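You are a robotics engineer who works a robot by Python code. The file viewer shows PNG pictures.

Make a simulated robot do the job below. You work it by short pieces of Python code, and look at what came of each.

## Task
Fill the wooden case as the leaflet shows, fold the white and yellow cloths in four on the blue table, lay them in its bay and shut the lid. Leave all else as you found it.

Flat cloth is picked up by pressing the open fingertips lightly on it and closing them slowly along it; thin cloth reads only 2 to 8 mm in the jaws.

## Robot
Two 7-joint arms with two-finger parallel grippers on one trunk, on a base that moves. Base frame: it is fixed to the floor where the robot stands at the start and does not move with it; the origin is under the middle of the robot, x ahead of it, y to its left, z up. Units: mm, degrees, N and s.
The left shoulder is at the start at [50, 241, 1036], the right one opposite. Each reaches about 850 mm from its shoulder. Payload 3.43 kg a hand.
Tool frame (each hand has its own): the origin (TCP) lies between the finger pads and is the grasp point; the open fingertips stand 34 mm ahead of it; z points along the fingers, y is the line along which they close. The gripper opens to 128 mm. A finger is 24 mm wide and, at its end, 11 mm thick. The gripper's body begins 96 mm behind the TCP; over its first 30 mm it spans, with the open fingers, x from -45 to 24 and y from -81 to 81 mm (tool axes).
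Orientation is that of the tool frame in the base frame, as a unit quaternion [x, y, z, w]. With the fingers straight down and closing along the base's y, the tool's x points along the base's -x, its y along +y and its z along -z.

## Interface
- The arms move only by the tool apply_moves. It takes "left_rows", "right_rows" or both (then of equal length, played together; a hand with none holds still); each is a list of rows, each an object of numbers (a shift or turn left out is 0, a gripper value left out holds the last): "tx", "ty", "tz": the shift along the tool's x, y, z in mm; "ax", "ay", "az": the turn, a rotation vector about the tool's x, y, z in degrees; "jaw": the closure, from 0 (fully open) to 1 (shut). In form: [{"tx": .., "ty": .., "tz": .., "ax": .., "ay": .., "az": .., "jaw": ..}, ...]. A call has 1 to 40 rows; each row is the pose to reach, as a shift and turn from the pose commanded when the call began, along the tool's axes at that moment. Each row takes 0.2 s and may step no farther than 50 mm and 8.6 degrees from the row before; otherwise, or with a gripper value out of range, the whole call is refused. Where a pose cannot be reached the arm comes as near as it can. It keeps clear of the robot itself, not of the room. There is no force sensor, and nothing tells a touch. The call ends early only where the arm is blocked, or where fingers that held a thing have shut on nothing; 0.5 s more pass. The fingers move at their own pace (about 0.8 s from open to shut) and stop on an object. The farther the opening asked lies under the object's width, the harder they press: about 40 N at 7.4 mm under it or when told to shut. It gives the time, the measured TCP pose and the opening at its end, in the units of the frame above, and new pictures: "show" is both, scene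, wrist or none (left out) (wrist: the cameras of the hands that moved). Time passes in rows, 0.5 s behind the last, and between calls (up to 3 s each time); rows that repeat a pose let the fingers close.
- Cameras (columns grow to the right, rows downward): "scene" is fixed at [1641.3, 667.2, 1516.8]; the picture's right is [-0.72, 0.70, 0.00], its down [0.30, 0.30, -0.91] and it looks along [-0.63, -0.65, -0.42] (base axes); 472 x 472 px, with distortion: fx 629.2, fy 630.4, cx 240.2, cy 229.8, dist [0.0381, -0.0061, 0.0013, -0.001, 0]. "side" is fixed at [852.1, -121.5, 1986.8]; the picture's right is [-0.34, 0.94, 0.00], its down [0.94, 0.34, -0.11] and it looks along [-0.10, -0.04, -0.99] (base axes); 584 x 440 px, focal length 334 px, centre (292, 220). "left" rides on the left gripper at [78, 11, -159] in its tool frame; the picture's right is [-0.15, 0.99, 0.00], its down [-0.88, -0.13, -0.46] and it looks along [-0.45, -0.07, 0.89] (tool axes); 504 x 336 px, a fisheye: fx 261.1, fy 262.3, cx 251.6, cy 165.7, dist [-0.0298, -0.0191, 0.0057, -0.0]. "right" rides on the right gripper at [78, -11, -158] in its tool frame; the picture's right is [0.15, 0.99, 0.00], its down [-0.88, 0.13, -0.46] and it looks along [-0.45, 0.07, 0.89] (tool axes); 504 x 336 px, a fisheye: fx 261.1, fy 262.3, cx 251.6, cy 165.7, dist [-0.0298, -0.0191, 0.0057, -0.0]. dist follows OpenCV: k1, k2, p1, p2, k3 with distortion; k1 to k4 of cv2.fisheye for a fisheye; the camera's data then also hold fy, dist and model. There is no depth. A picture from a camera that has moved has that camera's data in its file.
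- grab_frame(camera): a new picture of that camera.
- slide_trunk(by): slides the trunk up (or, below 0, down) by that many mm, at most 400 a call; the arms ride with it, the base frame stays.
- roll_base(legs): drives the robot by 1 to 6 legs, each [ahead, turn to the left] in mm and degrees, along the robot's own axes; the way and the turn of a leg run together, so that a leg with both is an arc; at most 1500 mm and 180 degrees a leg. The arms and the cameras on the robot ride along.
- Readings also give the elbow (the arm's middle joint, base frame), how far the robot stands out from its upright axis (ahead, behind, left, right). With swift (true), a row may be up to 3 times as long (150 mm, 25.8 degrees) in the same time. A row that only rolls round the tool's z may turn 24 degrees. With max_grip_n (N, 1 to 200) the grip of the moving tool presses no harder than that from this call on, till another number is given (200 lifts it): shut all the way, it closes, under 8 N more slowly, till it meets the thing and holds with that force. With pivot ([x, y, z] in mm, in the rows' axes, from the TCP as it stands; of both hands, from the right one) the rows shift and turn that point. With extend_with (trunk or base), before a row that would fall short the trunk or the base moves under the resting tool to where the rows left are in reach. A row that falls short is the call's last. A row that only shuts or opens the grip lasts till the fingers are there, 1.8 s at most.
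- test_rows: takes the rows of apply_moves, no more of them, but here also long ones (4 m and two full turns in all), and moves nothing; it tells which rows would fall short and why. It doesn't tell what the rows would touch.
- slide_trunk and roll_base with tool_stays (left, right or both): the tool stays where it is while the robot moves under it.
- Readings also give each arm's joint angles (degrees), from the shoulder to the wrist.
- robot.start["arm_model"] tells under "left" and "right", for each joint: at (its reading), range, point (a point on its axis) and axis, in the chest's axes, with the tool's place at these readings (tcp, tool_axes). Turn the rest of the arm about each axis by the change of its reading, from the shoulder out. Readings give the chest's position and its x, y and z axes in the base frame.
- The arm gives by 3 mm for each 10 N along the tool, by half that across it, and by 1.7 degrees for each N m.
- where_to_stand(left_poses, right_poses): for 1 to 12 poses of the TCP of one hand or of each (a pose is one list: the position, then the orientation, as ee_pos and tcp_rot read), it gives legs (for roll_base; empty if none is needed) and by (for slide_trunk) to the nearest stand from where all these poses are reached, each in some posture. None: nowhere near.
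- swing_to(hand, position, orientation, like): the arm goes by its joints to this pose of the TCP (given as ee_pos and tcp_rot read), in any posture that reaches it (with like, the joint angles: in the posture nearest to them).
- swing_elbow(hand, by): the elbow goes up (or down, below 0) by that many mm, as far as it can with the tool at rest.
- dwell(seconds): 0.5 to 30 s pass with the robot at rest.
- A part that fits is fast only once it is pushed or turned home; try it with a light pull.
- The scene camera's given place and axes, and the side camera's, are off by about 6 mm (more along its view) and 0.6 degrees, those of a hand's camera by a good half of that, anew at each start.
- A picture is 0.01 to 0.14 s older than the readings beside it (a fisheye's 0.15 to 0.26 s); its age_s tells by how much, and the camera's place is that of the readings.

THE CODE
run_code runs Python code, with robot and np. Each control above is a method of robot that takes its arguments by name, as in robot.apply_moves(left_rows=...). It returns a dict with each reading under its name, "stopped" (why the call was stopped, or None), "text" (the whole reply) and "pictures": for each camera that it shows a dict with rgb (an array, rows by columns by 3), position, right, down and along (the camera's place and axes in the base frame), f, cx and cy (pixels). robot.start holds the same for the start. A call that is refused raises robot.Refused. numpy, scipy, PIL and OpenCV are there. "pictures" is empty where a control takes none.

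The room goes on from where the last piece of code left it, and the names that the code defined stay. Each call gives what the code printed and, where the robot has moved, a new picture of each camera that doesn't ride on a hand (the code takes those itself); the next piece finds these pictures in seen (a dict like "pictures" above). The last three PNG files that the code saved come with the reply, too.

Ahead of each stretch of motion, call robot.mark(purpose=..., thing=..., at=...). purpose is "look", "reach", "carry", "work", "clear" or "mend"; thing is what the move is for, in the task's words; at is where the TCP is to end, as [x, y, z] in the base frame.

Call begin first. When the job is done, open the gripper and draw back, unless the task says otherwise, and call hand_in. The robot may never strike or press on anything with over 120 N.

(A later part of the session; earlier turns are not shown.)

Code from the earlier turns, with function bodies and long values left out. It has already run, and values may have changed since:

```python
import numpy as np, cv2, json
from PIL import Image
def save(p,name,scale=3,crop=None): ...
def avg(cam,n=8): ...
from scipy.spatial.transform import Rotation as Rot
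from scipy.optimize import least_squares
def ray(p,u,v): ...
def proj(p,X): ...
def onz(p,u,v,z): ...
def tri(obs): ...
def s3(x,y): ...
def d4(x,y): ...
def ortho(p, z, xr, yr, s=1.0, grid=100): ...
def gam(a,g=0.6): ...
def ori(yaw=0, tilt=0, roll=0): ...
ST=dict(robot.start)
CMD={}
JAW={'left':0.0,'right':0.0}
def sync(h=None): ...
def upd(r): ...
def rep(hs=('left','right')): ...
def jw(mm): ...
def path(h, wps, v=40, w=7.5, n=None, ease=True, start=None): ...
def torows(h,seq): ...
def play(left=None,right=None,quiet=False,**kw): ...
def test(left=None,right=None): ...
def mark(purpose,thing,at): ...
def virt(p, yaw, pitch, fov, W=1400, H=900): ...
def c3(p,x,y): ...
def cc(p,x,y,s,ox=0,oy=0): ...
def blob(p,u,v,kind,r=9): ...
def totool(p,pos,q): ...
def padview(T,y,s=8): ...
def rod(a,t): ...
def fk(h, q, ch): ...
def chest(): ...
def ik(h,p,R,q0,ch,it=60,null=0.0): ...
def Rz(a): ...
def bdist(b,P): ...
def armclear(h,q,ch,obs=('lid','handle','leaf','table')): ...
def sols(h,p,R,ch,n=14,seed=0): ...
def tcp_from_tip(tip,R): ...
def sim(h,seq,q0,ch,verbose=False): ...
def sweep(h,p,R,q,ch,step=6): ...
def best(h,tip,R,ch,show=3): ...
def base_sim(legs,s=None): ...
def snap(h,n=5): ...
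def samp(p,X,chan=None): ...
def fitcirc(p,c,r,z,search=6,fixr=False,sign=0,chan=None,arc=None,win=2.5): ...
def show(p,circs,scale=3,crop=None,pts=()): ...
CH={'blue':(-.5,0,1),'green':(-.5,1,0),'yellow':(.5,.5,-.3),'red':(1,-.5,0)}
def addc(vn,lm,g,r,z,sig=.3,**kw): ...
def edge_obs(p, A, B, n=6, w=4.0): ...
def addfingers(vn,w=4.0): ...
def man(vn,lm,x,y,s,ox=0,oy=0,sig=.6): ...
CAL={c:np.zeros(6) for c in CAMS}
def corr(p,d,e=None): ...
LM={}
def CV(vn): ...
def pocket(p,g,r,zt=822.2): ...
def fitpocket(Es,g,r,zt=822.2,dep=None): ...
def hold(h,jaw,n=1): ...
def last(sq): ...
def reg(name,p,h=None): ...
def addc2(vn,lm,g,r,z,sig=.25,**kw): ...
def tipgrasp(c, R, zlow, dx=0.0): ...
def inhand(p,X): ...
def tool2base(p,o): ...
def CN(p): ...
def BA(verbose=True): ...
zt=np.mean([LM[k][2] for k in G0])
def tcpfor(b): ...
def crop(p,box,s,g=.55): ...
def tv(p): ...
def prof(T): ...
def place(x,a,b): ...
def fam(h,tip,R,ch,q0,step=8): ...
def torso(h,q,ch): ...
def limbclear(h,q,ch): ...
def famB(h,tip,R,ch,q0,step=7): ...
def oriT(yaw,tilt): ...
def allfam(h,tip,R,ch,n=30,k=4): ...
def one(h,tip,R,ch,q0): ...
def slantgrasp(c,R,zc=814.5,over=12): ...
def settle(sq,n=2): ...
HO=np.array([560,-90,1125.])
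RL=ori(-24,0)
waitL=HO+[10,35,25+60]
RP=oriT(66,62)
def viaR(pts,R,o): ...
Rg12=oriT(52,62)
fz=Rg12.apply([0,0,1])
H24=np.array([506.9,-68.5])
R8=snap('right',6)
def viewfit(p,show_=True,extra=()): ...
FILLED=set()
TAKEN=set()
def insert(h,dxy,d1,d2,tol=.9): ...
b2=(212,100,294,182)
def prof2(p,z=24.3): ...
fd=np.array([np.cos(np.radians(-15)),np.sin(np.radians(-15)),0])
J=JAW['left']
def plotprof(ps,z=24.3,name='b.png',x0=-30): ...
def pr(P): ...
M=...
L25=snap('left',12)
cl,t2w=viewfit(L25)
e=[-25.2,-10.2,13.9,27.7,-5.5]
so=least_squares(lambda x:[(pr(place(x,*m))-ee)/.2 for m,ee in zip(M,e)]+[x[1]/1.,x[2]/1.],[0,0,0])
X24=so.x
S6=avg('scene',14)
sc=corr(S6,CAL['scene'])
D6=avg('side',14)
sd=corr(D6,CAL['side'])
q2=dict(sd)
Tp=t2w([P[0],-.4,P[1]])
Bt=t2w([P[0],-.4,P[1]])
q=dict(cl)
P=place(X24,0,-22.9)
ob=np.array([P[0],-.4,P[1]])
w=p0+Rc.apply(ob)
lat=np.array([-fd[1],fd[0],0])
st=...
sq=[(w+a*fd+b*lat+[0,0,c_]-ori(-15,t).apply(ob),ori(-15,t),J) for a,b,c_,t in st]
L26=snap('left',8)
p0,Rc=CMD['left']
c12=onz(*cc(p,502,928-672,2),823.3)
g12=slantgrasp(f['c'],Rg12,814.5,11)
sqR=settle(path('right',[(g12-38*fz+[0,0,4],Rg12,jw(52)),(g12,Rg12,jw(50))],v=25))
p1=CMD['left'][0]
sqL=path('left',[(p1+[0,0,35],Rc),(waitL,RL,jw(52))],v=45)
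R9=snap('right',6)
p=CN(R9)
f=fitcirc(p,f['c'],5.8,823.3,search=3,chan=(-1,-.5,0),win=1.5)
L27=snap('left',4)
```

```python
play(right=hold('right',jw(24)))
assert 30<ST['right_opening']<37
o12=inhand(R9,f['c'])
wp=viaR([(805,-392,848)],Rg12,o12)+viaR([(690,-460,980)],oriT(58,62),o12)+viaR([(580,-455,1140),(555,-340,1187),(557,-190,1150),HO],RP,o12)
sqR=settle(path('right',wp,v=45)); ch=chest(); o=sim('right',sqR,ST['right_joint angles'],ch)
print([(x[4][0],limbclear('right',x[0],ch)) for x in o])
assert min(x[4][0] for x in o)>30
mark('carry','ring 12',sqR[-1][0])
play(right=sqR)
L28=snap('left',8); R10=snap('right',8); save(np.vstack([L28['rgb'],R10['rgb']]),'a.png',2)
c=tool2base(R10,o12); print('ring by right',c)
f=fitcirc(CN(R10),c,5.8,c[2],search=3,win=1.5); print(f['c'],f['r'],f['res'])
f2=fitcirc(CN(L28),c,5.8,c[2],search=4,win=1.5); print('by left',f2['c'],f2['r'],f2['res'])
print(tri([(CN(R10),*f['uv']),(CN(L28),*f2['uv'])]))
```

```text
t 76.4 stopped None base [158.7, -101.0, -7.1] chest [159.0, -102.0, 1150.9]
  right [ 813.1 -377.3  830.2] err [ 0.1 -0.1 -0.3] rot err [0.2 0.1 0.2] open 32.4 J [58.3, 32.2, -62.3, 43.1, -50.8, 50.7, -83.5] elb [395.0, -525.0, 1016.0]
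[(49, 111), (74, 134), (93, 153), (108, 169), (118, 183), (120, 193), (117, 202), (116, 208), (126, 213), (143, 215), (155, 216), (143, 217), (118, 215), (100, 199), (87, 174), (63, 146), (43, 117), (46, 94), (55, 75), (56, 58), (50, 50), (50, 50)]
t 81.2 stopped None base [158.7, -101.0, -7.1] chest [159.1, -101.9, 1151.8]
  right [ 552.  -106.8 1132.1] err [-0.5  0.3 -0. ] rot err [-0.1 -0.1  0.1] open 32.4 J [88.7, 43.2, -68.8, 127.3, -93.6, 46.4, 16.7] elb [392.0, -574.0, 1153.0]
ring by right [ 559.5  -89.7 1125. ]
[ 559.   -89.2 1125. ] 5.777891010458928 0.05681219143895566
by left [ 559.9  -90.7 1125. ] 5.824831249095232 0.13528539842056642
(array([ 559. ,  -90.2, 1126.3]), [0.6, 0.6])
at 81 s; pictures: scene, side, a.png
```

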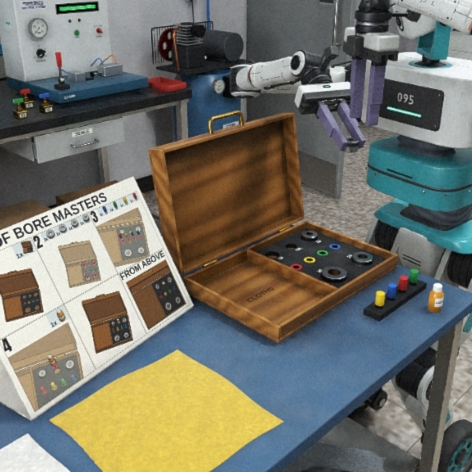

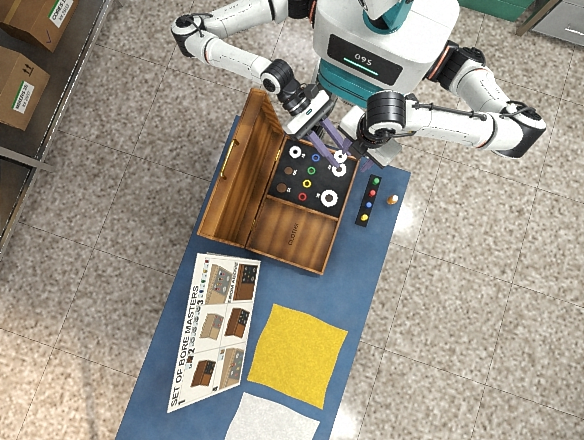

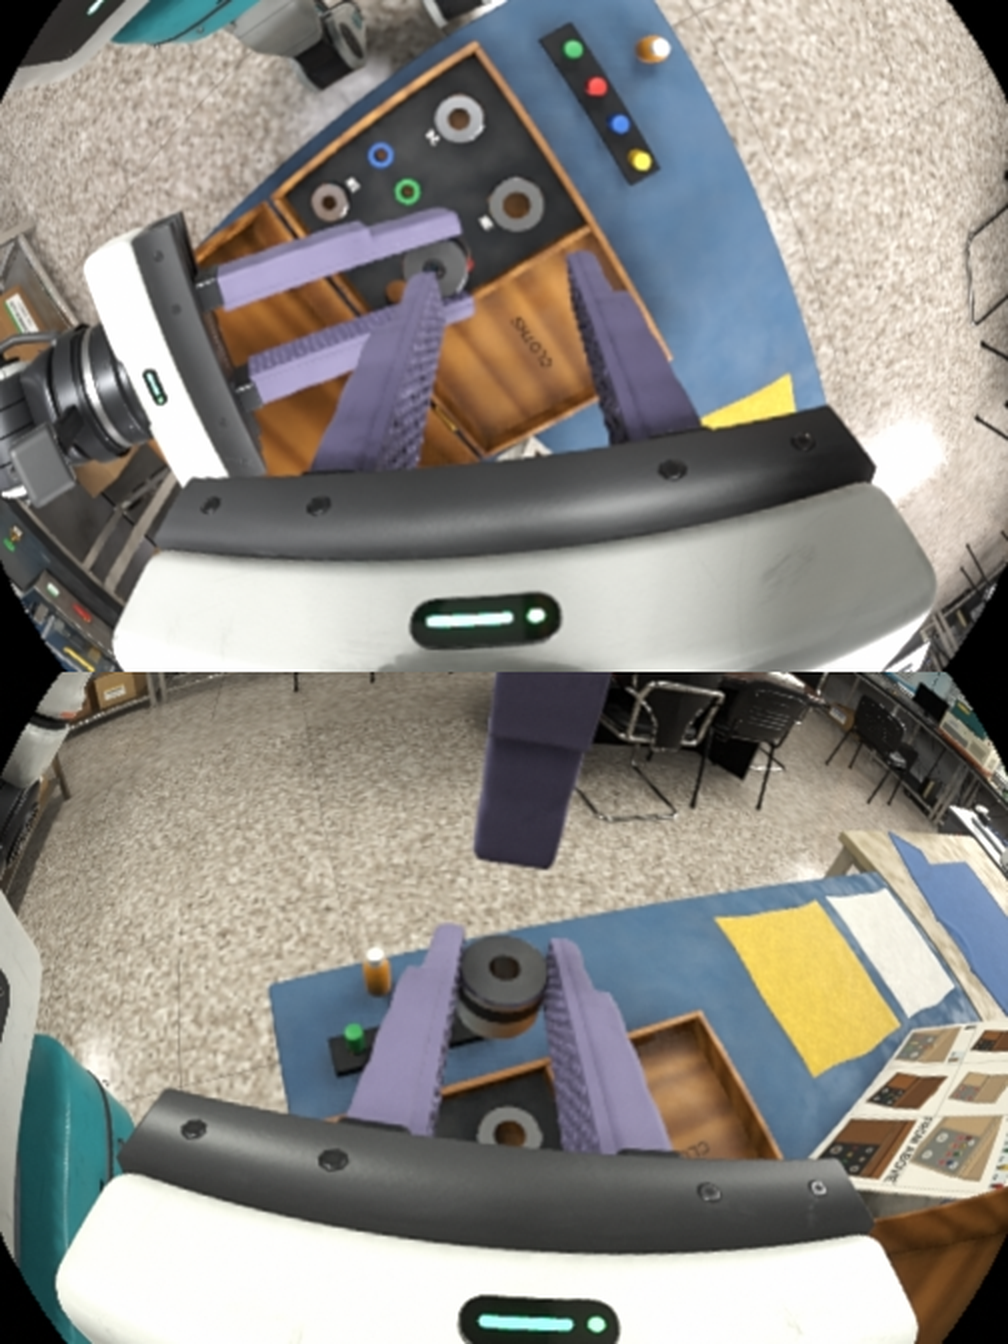

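```python
gL=np.array([559.1,-90.5,1150.6])
sqL=settle(path('left',[(gL+[0.5,1,30],RL,jw(48)),(gL,RL,jw(46))],v=22))
mark('reach','ring 12',gL)
play(left=sqL)
assert np.linalg.norm(np.array(ST['left_ee_pos'])-gL)<1.8
play(left=hold('left',jw(24)))
assert 31<ST['left_opening']<35.5
L29=snap('left',6)
mark('clear','ring 12',CMD['right'][0])
play(right=hold('right',jw(46)))
L30=snap('left',10); f2=fitcirc(CN(L30),(559.5,-90),5.8,L30['tcp'][2]-24.5,search=3,win=1.5); oL=inhand(L30,f2['c']); print(oL,f2['r'],f2['res'])
save(L30,'a.png',2)
fz=RP.apply([0,0,1]); p0=CMD['right'][0]
sqR=path('right',[(p0-45*np.array([fz[0],fz[1],-.15]),RP,jw(46)),((500,-260,1190),oriT(75,48),jw(46)),((440,-390,1230),ori(-65,0)*Rot.from_euler('y',0,degrees=True),jw(50)),((430,-440,1235),ori(-20,15),jw(60))],v=45)
ch=chest(); o=sim('right',sqR,ST['right_joint angles'],ch)
for s,x in zip(sqR,o): print(s[0],x[0],round(x[1]),x[3],x[4],limbclear('right',x[0],ch),torso('right',x[0],ch))
```

```text
t 83.2 stopped None base [158.7, -101.0, -7.1] chest [159.1, -101.9, 1151.9]
  left [ 559.5  -90.7 1149.5] err [ 0.4 -0.2 -1.1] rot err [ 0.1  0.1 -0.2] open 46.0 J [127.6, 21.1, -94.6, 91.2, 125.3, -98.4, 54.0] elb [484.0, 195.0, 1331.0]
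t 84.0 stopped None base [158.7, -101.0, -7.1] chest [159.1, -101.9, 1151.9]
  left [ 559.7  -90.4 1150.5] err [ 0.6  0.1 -0.1] rot err [ 0.2  0.1 -0.2] open 32.4 J [127.6, 21.0, -94.6, 91.0, 125.3, -98.5, 53.9] elb [484.0, 194.0, 1332.0]
t 84.6 stopped None base [158.7, -101.0, -7.1] chest [159.1, -101.9, 1151.9]
  right [ 552.7 -106.6 1132.5] err [0.2 0.5 0.4] rot err [-0.2  0.   0.1] open 45.5 J [88.7, 43.1, -68.7, 127.2, -93.5, 46.5, 16.6] elb [392.0, -573.0, 1154.0]
[ 0.3 -0.3 24.5] 5.803731205152969 0.08607846776597494
[ 542.4 -128.7 1135.6] [ 88.1  48.1 -66.9 129.7 -89.3  46.5  13.7] 0 [ 371.5 -591.3 1152.4] (58, 'fore', 'lid') 60 113
[ 527.5 -169.  1147.4] [ 89.3  55.2 -63.  129.7 -75.7  51.2   3.1] 0 [ 339.5 -613.4 1158.7] (61, 'body', 'lid') 89 112
[ 514.9 -211.8 1167.1] [ 91.9  59.6 -58.7 125.5 -62.5  61.4  -7.1] 0 [ 317.1 -625.2 1167.8] (70, 'body', 'lid') 126 122
[ 504.  -248.6 1185.3] [ 94.7  61.5 -56.1 120.1 -54.6  72.2 -13.4] 0 [ 306.7 -629.5 1176.5] (89, 'body', 'handle') 159 137
[ 494.6 -273.2 1194.6] [ 97.6  60.9 -55.2 115.8 -51.4  81.6 -17.8] 0 [ 308.  -628.1 1185. ] (106, 'body', 'handle') 178 147
[ 485.5 -294.  1201.8] [100.5  59.4 -54.8 112.  -49.8  90.4 -21.9] 0 [ 313.1 -624.4 1194.6] (124, 'body', 'handle') 182 148
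[ 476.5 -312.5 1208.2] [103.4  57.6 -54.8 108.9 -49.1  98.4 -25.6] 0 [ 319.  -619.6 1204.7] (141, 'body', 'handle') 180 146
[ 468.1 -329.1 1213.9] [106.1  55.7 -54.9 106.3 -48.9 105.7 -28.9] 0 [ 325.2 -614.2 1215. ] (156, 'body', 'handle') 177 143
[ 460.3 -343.9 1218.7] [108.5  53.8 -55.2 104.4 -49.  112.3 -32.1] 0 [ 331.1 -608.2 1225. ] (168, 'body', 'handle') 175 141
[ 453.4 -357.2 1222.8] [121.5  55.2 -70.3 103.2 -46.1 112.6 -40.9] 0 [ 308.7 -608.9 1258.2] (179, 'body', 'handle') 190 142
[ 447.5 -369.3 1226. ] [134.3  54.8 -85.2 102.6 -44.2 112.7 -49.9] 0 [ 286.7 -604.4 1289.3] (187, 'body', 'handle') 202 141
[ 443.  -380.4 1228.5] [145.8  53.  -98.7 102.6 -43.2 112.5 -58.8] 0 [ 265.7 -595.4 1317.7] (193, 'body', 'handle') 211 139
[ 439.8 -390.7 1230.1] [ 154.2   50.6 -108.5  103.2  -43.3  112.1  -67.1] 0 [ 248.3 -585.  1339.7] (197, 'body', 'handle') 216 136
[ 437.4 -400.5 1231.3] [ 154.3   52.2 -107.   104.5  -45.5  113.3  -73.9] 0 [ 244.3 -590.2 1334.3] (202, 'body', 'handle') 216 138
[ 435.2 -409.7 1232.4] [ 156.6   53.4 -108.3  105.9  -47.   113.3  -81.8] 0 [ 234.6 -593.7 1332.8] (208, 'body', 'handle') 218 140
[ 433.3 -418.1 1233.4] [ 158.4   54.9 -108.9  107.3  -48.6  113.2  -89.4] 0 [ 226.2 -597.9 1329.5] (211, 'body', 'lid') 218 142
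[ 431.8 -425.8 1234.1] [ 158.4   56.8 -107.4  108.8  -50.6  113.8  -96.3] 0 [ 221.8 -603.6 1322.3] (210, 'body', 'lid') 219 144
[ 430.6 -432.4 1234.7] [ 159.2   58.7 -106.7  110.2  -52.3  113.7 -103.5] 0 [ 215.9 -608.6 1315.9] (209, 'body', 'lid') 219 147
[ 430.1 -437.9 1235. ] [ 159.1   60.6 -105.2  111.6  -54.   113.8 -110.5] 0 [ 211.8 -613.9 1308. ] (209, 'body', 'lid') 219 149
[ 430. -440. 1235.] [ 159.1   61.4 -104.5  112.3  -54.7  113.7 -113.7] 0 [ 210.1 -616.2 1304.5] (208, 'body', 'lid') 219 150
at 85 s; pictures: scene, side, a.png
```

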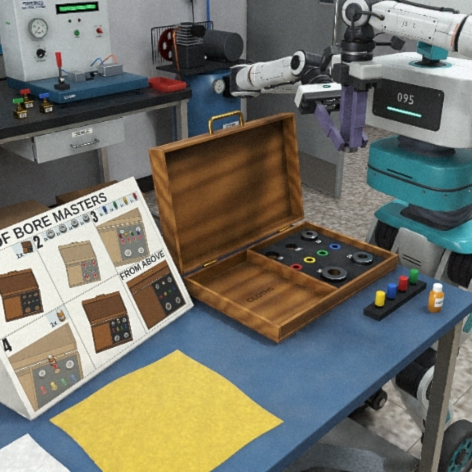

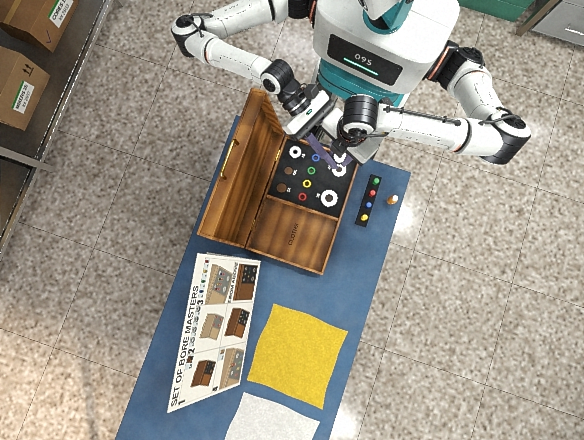

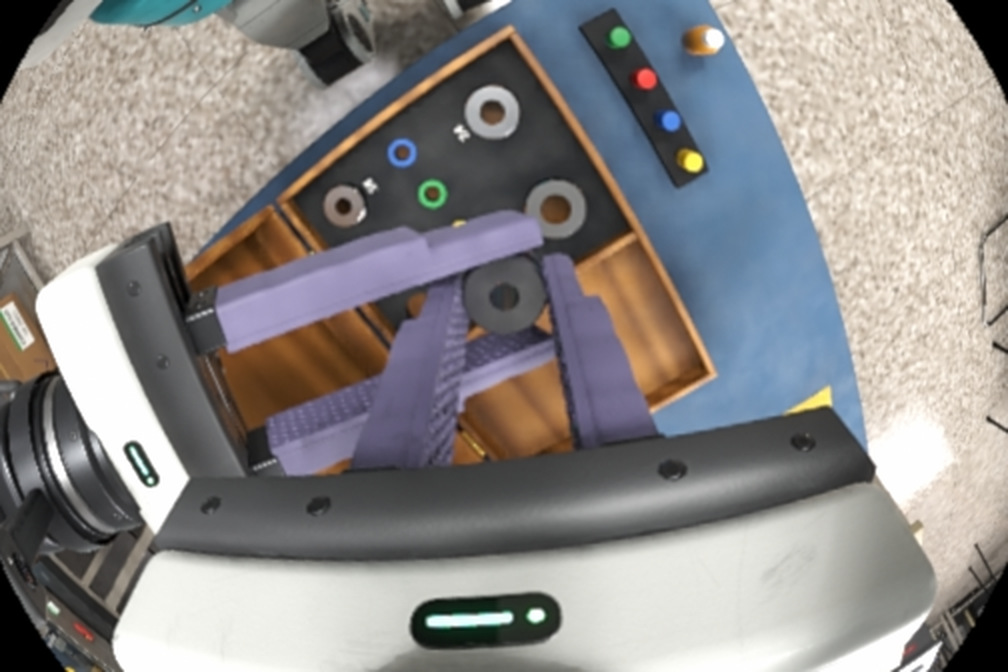

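```python
sqR=path('right',[(p0-45*np.array([fz[0],fz[1],-.15]),RP,jw(46)),((530,-270,1195),RP),((520,-400,1228),RP)],v=45)
H12=np.array([634.8,-239.0]); yw=-12; fd=np.array([np.cos(np.radians(yw)),np.sin(np.radians(yw)),0]); lat=np.array([-fd[1],fd[0],0])
oL=oL+[-.3,0,.7]; ob=oL+[0,0,23.0]; Rt=ori(yw,6)
hv=np.array([*H12,zt+5.5])+1.2*fd-Rt.apply(ob); print(hv)
sqL=[(CMD['left'][0],RL,JAW['left'])]*3+settle(path('left',[((600,-150,990),ori(-17,3)),(hv+[-3,12,35],Rt),(hv,Rt)],v=35))
sqL+=[(hv-[0,0,.1],Rt,JAW['left'])]
o=sim('left',sqL,ST['left_joint angles'],ch); print(o[-1],limbclear('left',o[-1][0],ch)); r=test(left=sqL,right=sqR)
if 'every row' in r['text']:
    mark('carry','ring 12',hv-[0,0,16])
    play(left=sqL,right=sqR)
    L31=snap('left',12); cl,t2w=viewfit(L31); B=t2w(ob); print('bottom',B,'f',(B[:2]-H12)@fd[:2],'lat',(B[:2]-H12)@lat[:2])
    fa=fitcirc(cl,H12,17.6,zt,search=1,fixr=True,chan=(1,0,-.8),arc=(118,218)); print('pocket arc',fa['c'],fa['res'])
    q=dict(cl); q['rgb']=gam(cl['rgb'],.6)
    Image.fromarray(np.hstack([show(q,[],10,b2),show(q,[((*H12,zt),17.6)],10,b2)])).save('a.png'); save(L31,'b.png',2)
```

```text
[ 631.1 -237.9  875.9]
(array([ 100.4,   -5.8, -112.7,   71. ,  102.5,  -69.3,   68.8]), np.float64(9.105135108679095e-05), np.float64(6.3409840557687165e-06), array([ 532.8,   44.6, 1199.7]), (-7, 'body', 'lid')) 58
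every row is in reach
t 88.0 stopped None base [158.7, -101.0, -7.1] chest [159.1, -101.9, 1151.6]
  left [ 631.5 -238.4  874.8] err [ 0.4 -0.5 -1. ] rot err [-0.1  0.   0. ] open 32.4 J [100.0, -5.8, -112.4, 70.8, 102.1, -69.4, 68.7] elb [533.0, 45.0, 1198.0]
  right [ 520.  -399.9 1227.9] err [ 0.   0.1 -0.1] rot err [-0.1 -0.  -0. ] open 45.5 J [81.5, 80.9, -43.8, 105.9, -39.6, 77.3, -35.8] elb [205.0, -657.0, 1157.0]
view offset [-1.03, -0.96, 1.01, -0.01, -0.01, 0.05] n 2 res [-0.7 -0.   0.7  0.1]
bottom [ 635.4 -240.7  827.9] f 0.9529748668861612 lat -1.5474459104067775
pocket arc [ 634.4 -239.5  822.4] 0.11642892975199715
at 88 s; pictures: scene, side, a.png, b.png
```

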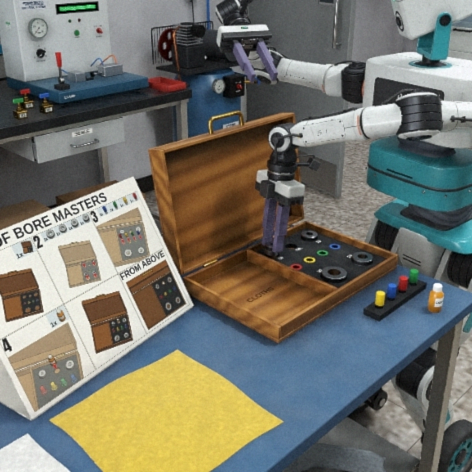

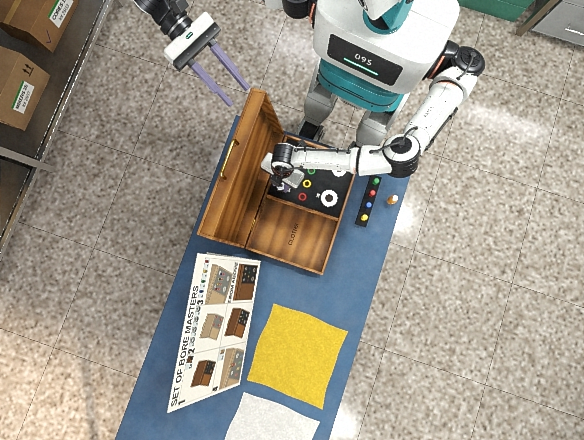

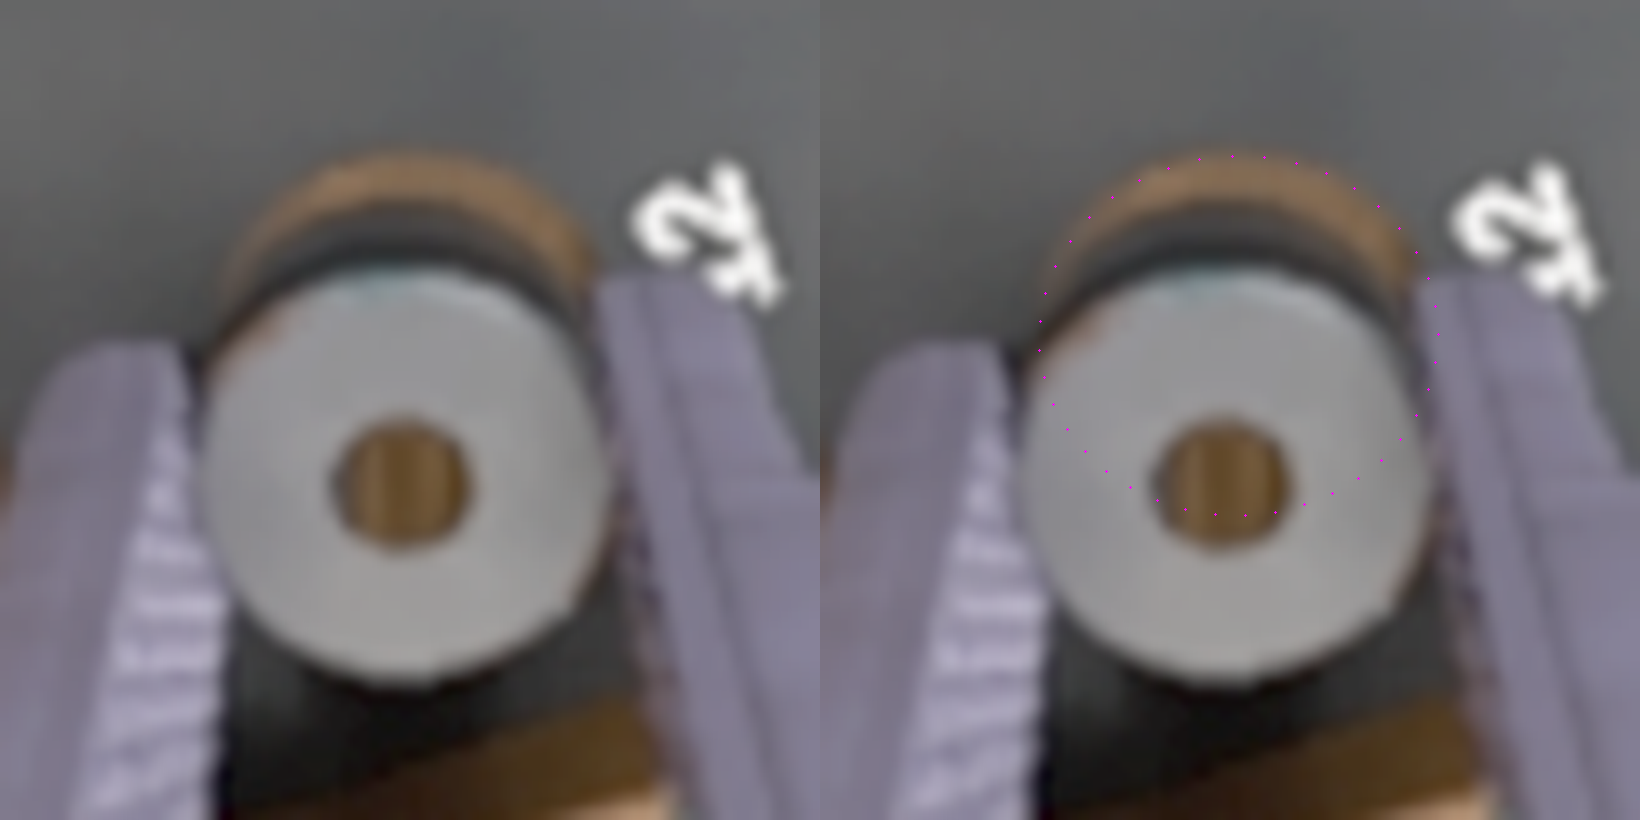

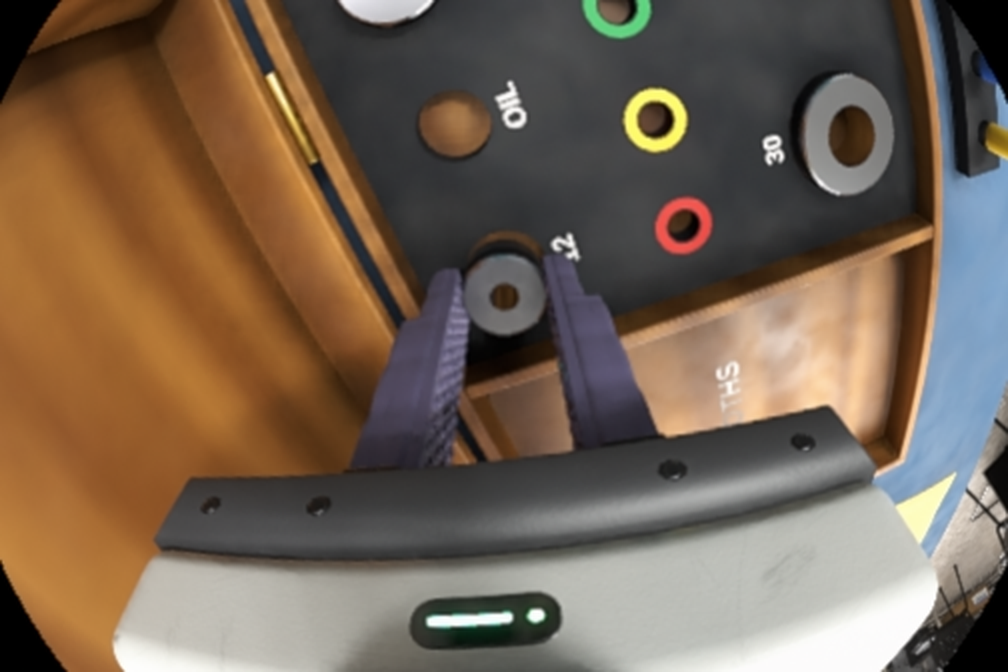

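```python
J=JAW['left']; p0,Rc=CMD['left']; w=p0+Rc.apply(ob)
st=[(0,1.1,-2.5,6),(0,1.1,-5.1,6),(-1.9,1.1,-5.6,6),(-2.0,1.1,-6.8,5),(-1.8,1.1,-8.6,3),(-1.5,1.1,-10.3,1.5),(-1.5,1.1,-10.5,1.4)]
play(left=[(w+a*fd+b*lat+[0,0,c_]-ori(yw,t).apply(ob),ori(yw,t),J) for a,b,c_,t in st])
e=ST['left_ee_pos'][2]-CMD['left'][0][2]
if e<.6:
    p0,Rc=CMD['left']; play(left=[(p0+[0,0,-d],Rc,J) for d in(2.8,5.4)])
L32=snap('left',6); Image.fromarray(np.hstack([crop(L31,b2,8),crop(L32,b2,8)])).save('a.png')
```

```text
t 89.5 stopped None base [158.7, -101.0, -7.1] chest [159.2, -102.2, 1151.6]
  left [ 633.2 -237.8  864.6] err [-0.4 -0.5 -0.9] rot err [ 0.   0.1 -0.1] open 32.4 J [96.8, -7.1, -111.2, 64.2, 105.0, -72.8, 63.1] elb [533.0, 38.0, 1181.0]
t 90.2 stopped None base [158.7, -101.0, -7.1] chest [159.0, -101.9, 1151.7]
  left [ 633.3 -237.3  860.4] err [-0.3 -0.   0.3] rot err [-0.1  0.1 -0.1] open 32.4 J [96.3, -7.1, -111.4, 64.1, 104.7, -72.5, 63.1] elb [533.0, 38.0, 1178.0]
at 90 s; pictures: scene, side, a.png
```

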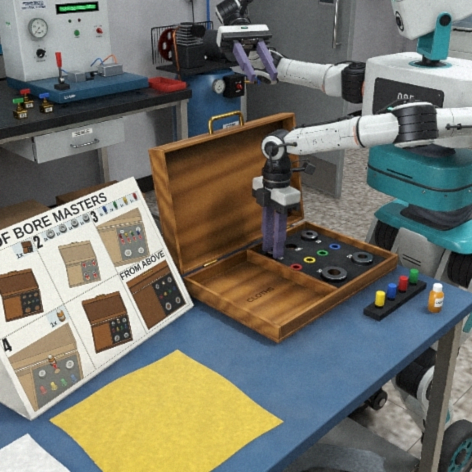

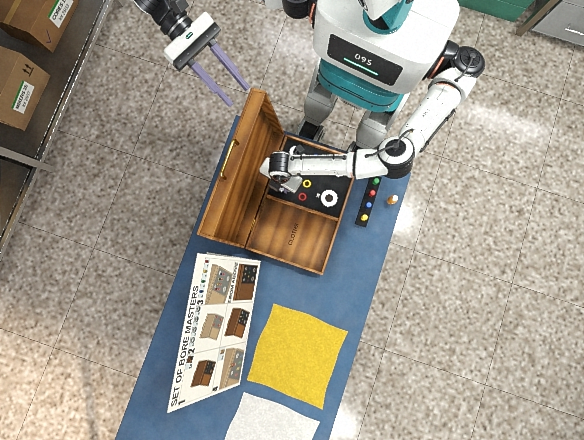

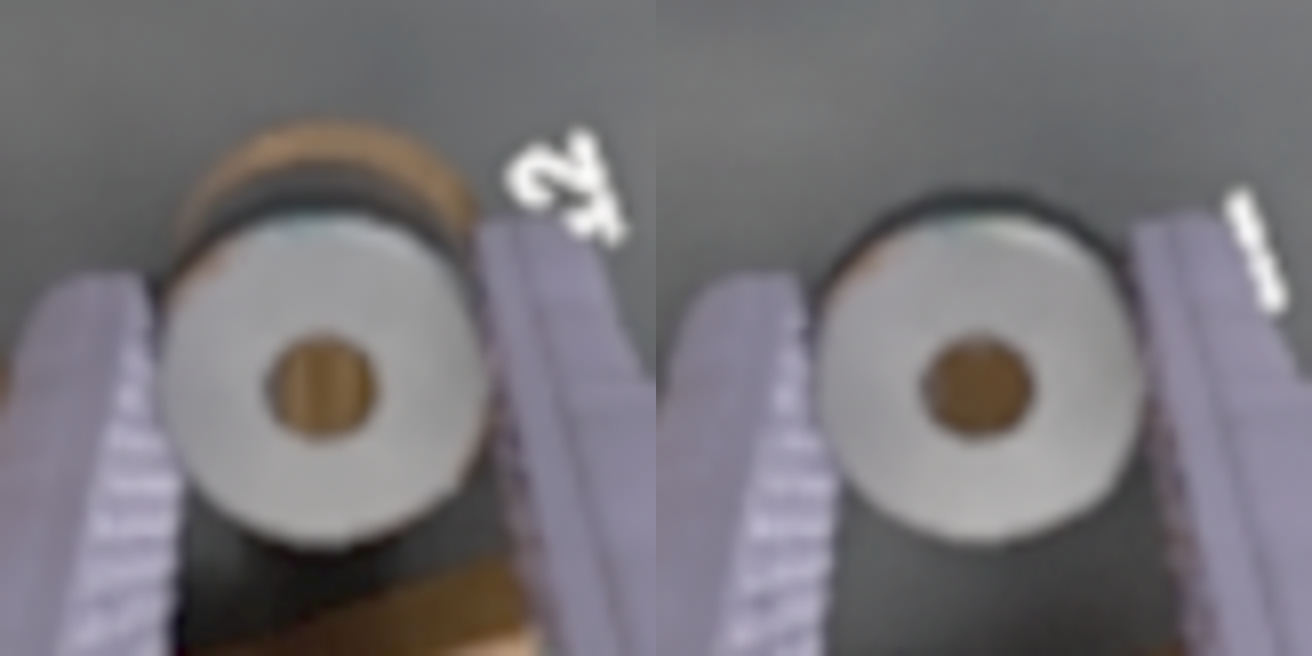

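```python
mark('clear','ring 12',CMD['left'][0]+[0,0,40])
play(left=hold('left',jw(41)),quiet=True)
YP=-5; RV=ori(YP,0); p1,Rc=CMD['left']
def plug_tcp(k): return np.array([LM[k][0],LM[k][1]+0.7,823.5+34+.7])
g=plug_tcp('pb')
sq=path('left',[(p1+[0,2,35],Rc),((615,-120,915),RV,jw(40)),(g+[0,-12,45],RV,jw(36)),(g+[0,0,22],RV,jw(34)),(g,RV,jw(33))],v=42)
mark('reach','blue plug',g)
play(left=settle(sq))
L33=snap('left',8); cl,t2w=viewfit(L33); f=fitcirc(cl,LM['pb'],8.8,847.1,search=2,win=1.5); print(f['c'],f['r'],t2w([0,0,10]))
save(L33,'a.png',2)
c31,_=viewfit(L31)
for k in('yellow','red'): print(k,fitcirc(c31,LM[k],7.3,zt,search=1,chan=-np.array(CH[k]),win=1.5)['r'])
for k in('blue','green','yellow'): print(k,fitcirc(CV('L5'),LM[k],7.3,zt,search=1,chan=-np.array(CH[k]),win=1.5)['r'])
```

```text
t 93.6 stopped None base [158.7, -101.0, -7.1] chest [159.0, -101.9, 1152.3]
  left [594.   69.3 857.5] err [ 0.1  0.1 -0.7] rot err [-0.5  0.  -0.3] open 33.6 J [107.3, 48.1, -122.8, 114.0, 93.2, -67.2, 63.7] elb [476.0, 323.0, 1207.0]
view offset [0.24, -0.55, 4.82, -0.01, 0.01, 0.08] n 4 res [-0.3  0.9  0.2 -0.4  2.8 -0.6 -2.3  0.1]
[593.8  68.5 847.1] 8.765068947588407 [594.2  68.8 852.3]
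view offset [-1.03, -0.96, 1.01, -0.01, -0.01, 0.05] n 2 res [-0.7 -0.   0.7  0.1]
yellow 8.018528318075997
red 7.9670678065244775
blue 7.932627003971047
green 7.992240627114828
yellow 7.945153011332872
at 94 s; pictures: scene, side, a.png
```

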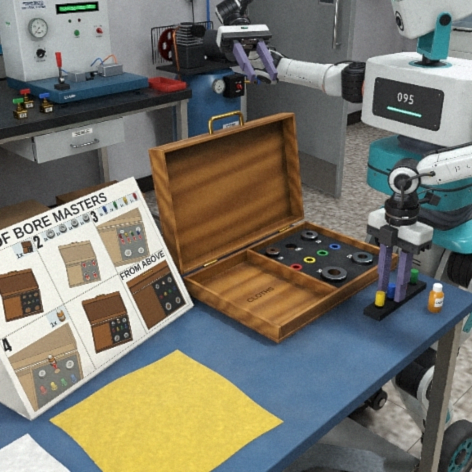

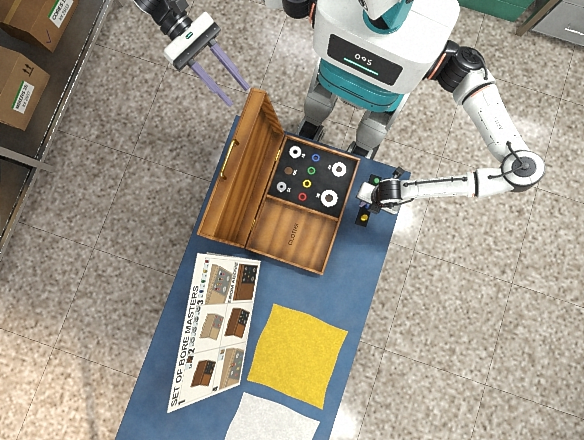

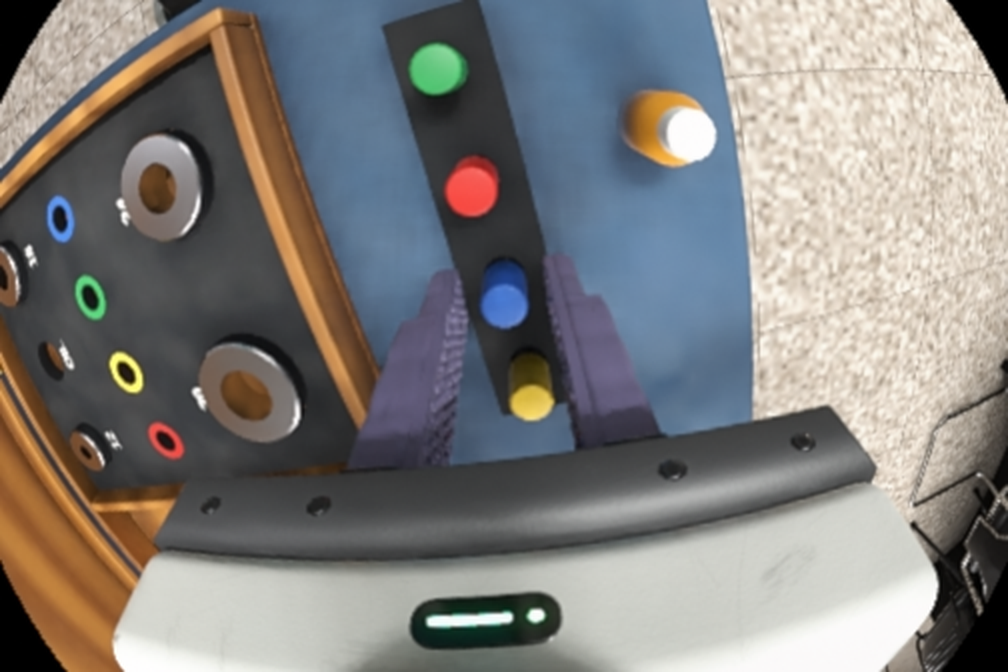

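```python
def grip_plug(k):
    play(left=hold('left',jw(9)))
    assert 15<ST['left_opening']<20
    p=snap('left',8); TAKEN.add(k); cl,t2w=viewfit(p)
    f=fitcirc(cl,LM[k],8.8,LM[k][2],search=2,win=1.5)
    # top centre in the tool frame (true pose)
    A=np.stack([t2w(e)-t2w([0,0,0]) for e in np.eye(3)],1); o=np.linalg.solve(A,f['c']-t2w([0,0,0]))
    print('plug top',f['c'],round(f['r'],2),'in tool',o); return o,p
def tail(sq,d=(1.2,.5,.15,0)):
    p,R,j=sq[-1]; return sq[:-1]+[(p+[0,0,x],R,j) for x in d]
def carry_plug(k,hole,o,lift=28.5,name=''):
    p1=CMD['left'][0]; hv=np.array([LM[hole][0],LM[hole][1]+1.0,0])-RV.apply(o)*[1,1,0]; hv[2]=p1[2]+lift
    mark('carry',name,hv-[0,0,18])
    sq=path('left',[(p1+[0,0,22],RV)],v=11,ease=False); 
    d=hv-p1; d[2]=0; d/=np.linalg.norm(d)
    sq+=tail(path('left',[(p1+[0,0,52]+8*d,RV),(hv-30*d+[0,0,26],RV),(hv,RV)],v=40,start=sq[-1]),(1.2,.3,0))
    play(left=sq)
    return snap('left',12)
ob_,L34=grip_plug('pb')
L35=carry_plug('pb','blue',ob_,name='blue plug')
cl,t2w=viewfit(L35); T=t2w(ob_); print('top',T,'vs hole',T-LM['blue'])
S7=avg('scene',12); sc=corr(S7,CAL['scene']); q=dict(sc); q['rgb']=gam(sc['rgb'],.7)
b3=(222,100,284,162)
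Image.fromarray(np.hstack([crop(L34,b3,10),crop(L35,b3,10)])).save('a.png')
Image.fromarray(show(q,[],14,(310,205,365,265),pts=[T-[0,0,d] for d in(0,30,40,50)])).save('b.png'); save(L35,'c.png',2)
```

```text
t 94.6 stopped None base [158.7, -101.0, -7.1] chest [159.0, -101.9, 1152.3]
  left [594.1  69.3 857.6] err [ 0.2  0.1 -0.6] rot err [-0.5  0.  -0.3] open 16.6 J [107.3, 48.1, -122.8, 114.0, 93.2, -67.2, 63.7] elb [476.0, 323.0, 1207.0]
view offset [-0.11, -0.56, -0.06, -0.02, 0.03, 0.02] n 5 res [-0.6 -0.6  0.1 -0.2  0.4  0.4  2.5 -0.9 -2.6  1.5]
plug top [593.9  68.6 847.1] 8.81 in tool [ 0.   0.  10.4]
t 97.3 stopped None base [158.7, -101.0, -7.1] chest [159.0, -101.9, 1152.2]
  left [ 491.  -160.9  886.5] err [-0.4 -0.8 -0.2] rot err [-0.1 -0.1 -0.2] open 16.6 J [107.3, 6.9, -111.5, 109.0, 101.0, -66.6, 98.3] elb [536.0, 114.0, 1237.0]
view offset [-0.04, 0.14, 0.7, 0.01, -0.01, 0.01] n 3 res [-0.4 -0.5  2.1  1.6 -1.2 -0.8]
top [ 491.  -160.7  876.8] vs hole [-0.4  0.4 54.4]
at 97 s; pictures: scene, side, a.png, b.png, c.png
```

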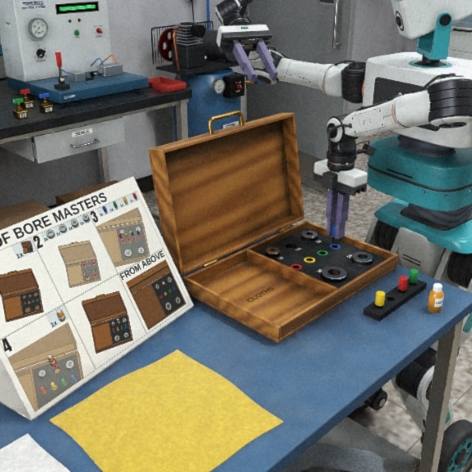

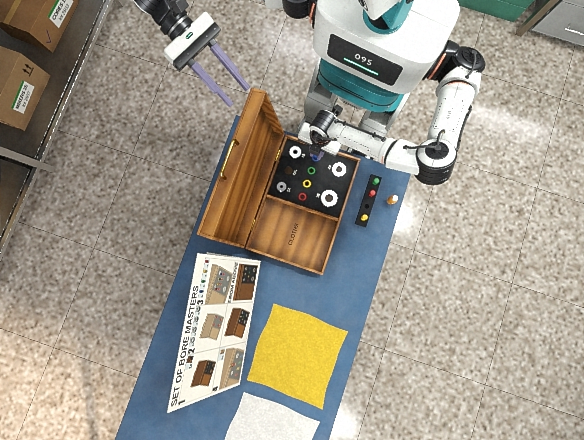

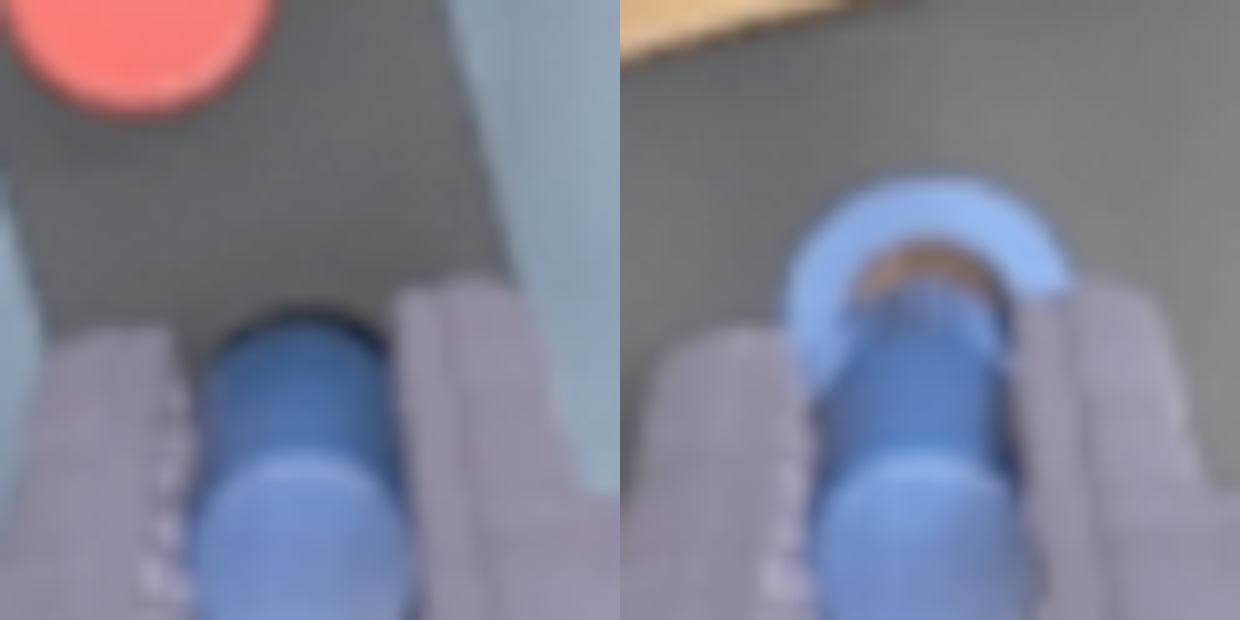

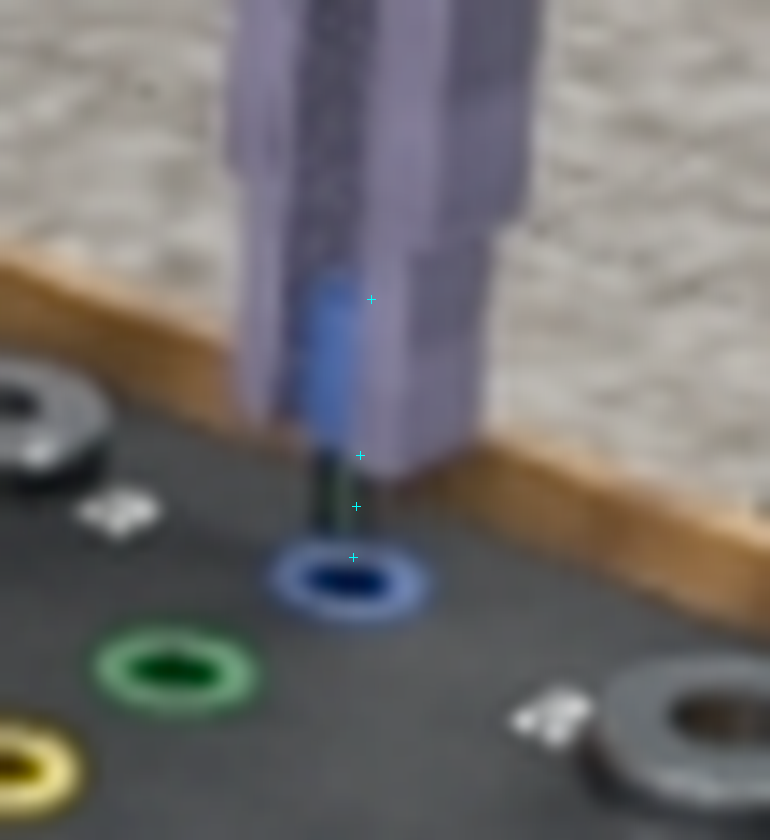

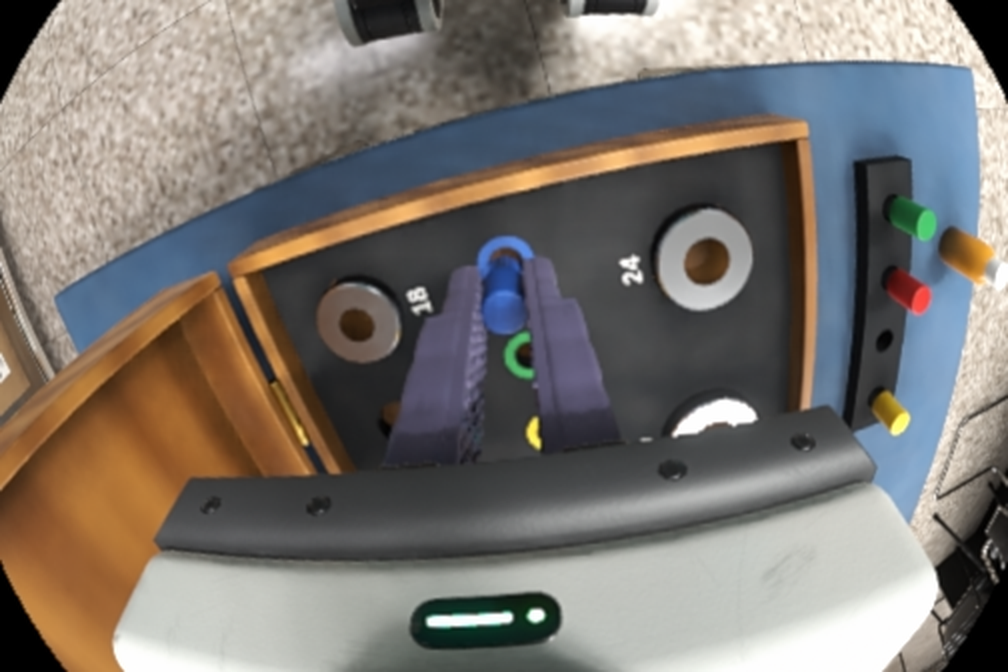

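```python
J=JAW['left']; p0,Rc=CMD['left']; a=p0+[.4,-.4,0]
play(left=[(a+[0,0,-d],Rc,J) for d in(4,8.5,13,16.5,18.3,18.6)])
L36=snap('left',8); FILLED.add('blue'); cl,t2w=viewfit(L36); print(t2w(ob_))
Image.fromarray(np.hstack([crop(L35,b3,10),crop(L36,b3,10)])).save('a.png')
```

```text
t 98.7 stopped None base [158.7, -101.0, -7.1] chest [159.0, -101.9, 1152.2]
  left [ 491.6 -160.3  868.2] err [-0.2  0.2  0.1] rot err [-0.1 -0.1 -0.2] open 16.6 J [105.4, 6.4, -113.2, 108.5, 98.6, -65.2, 99.0] elb [539.0, 111.0, 1227.0]
view offset [-0.32, -1.32, 0.88, -0.0, -0.03, 0.01] n 2 res [ 1.3  1.1 -1.3 -0.8]
[ 491.4 -161.6  858.7]
at 99 s; pictures: scene, side, a.png
```

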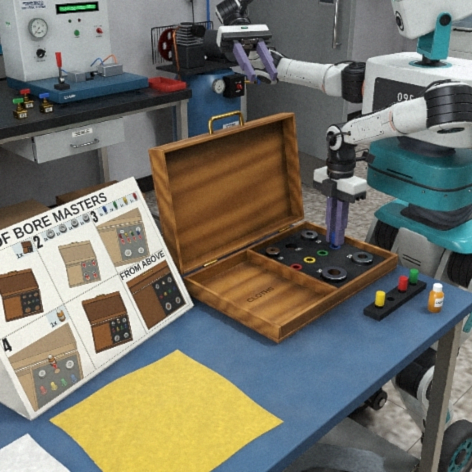

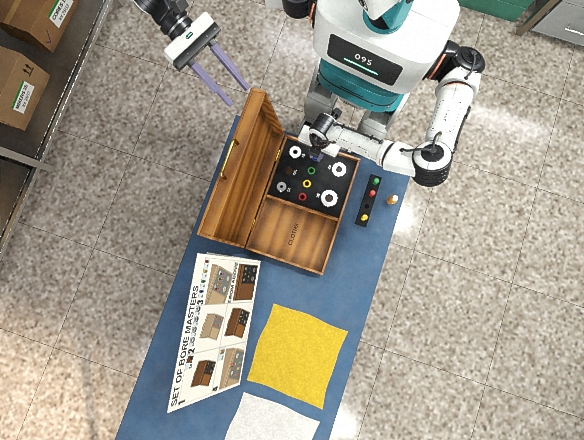

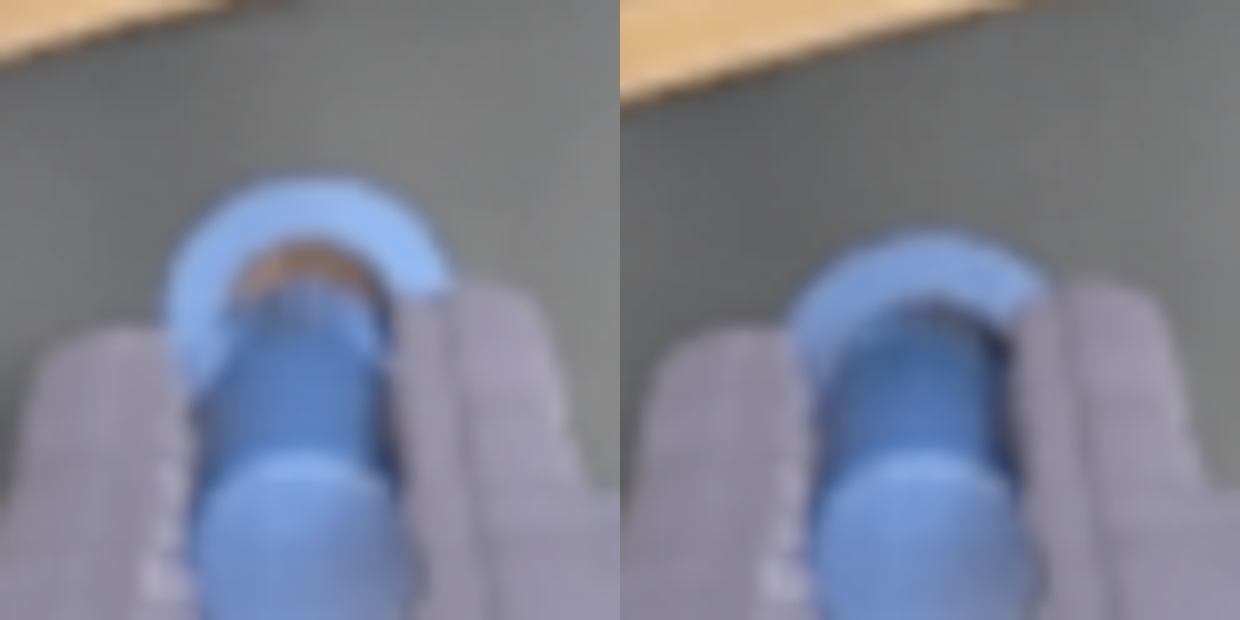

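```python
def next_plug(k,name):
    mark('clear',name[0],CMD['left'][0]+[0,0,40])
    play(left=hold('left',jw(30)),quiet=True)
    p1=CMD['left'][0]; g=plug_tcp(k)+[0,-.1,0]; d=g-p1; d[2]=0; d/=np.linalg.norm(d)
    mark('reach',name[1],g)
    sq=path('left',[(p1+[0,0,32],RV),(p1+[0,0,45]+25*d,RV),(g-22*d+[0,0,48],RV,jw(32)),(g+[0,0,26],RV),(g,RV)],v=42)
    play(left=sq)
next_plug('pg',('blue plug','green plug'))
og,L37=grip_plug('pg')
L38=carry_plug('pg','green',og,name='green plug')
def plug_check(L,o,hole):
    cl,t2w=viewfit(L); T=t2w(o); f=fitcirc(cl,LM[hole],13.5,zt,search=1,fixr=True,chan=CH[hole],arc=(105,245)); print('top',T,'vs hole',T-LM[hole],'arc',f['c']-LM[hole],round(f['res'],2))
    return cl,T,(f['c']-T)[:2]
cl,T,dxy=plug_check(L38,og,'green'); print(dxy)
f=fitcirc(cl,LM['blue'],8.8,858,search=3,win=1.5); print('blue top',f['c'],f['r'])
save(L38,'a.png',2); S8=avg('scene',8); save(gam(S8['rgb'],.8),'b.png',8,(260,195,400,300))
```

```text
t 101.9 stopped None base [158.7, -101.0, -7.1] chest [159.0, -101.9, 1152.5]
  left [503.7  67.  857.7] err [-0.2  0.2 -0.5] rot err [-0.1  0.1 -0.2] open 32.7 J [109.6, 52.4, -125.4, 133.0, 85.5, -67.6, 79.6] elb [460.0, 341.0, 1209.0]
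t 102.7 stopped None base [158.7, -101.0, -7.1] chest [159.0, -101.9, 1152.5]
  left [503.9  66.9 857.8] err [ 0.   0.1 -0.4] rot err [-0.1  0.1 -0.2] open 16.6 J [109.6, 52.4, -125.4, 133.0, 85.5, -67.6, 79.7] elb [460.0, 341.0, 1209.0]
view offset [-0.38, -0.38, 0.25, -0.01, 0.0, -0.01] n 1 res [-0. -0.]
plug top [503.9  66.5 847.1] 8.84 in tool [-0.4  0.  11. ]
t 105.3 stopped None base [158.7, -101.0, -7.1] chest [159.0, -101.9, 1152.4]
  left [ 540.7 -159.5  886.3] err [-0.3 -0.5 -0.4] rot err [-0.1  0.  -0.2] open 16.6 J [105.0, 8.8, -111.3, 100.6, 102.0, -69.1, 88.6] elb [540.0, 123.0, 1225.0]
view offset [0.58, 0.01, 0.25, 0.0, -0.01, -0.01] n 1 res [0. 0.]
top [ 541.7 -159.5  875.6] vs hole [ 0.3  0.5 53.2] arc [0.7 1.  0. ] 0.09
[0.4 0.5]
blue top [ 491.7 -160.5  858. ] 8.539302466815649
at 105 s; pictures: scene, side, a.png, b.png
```

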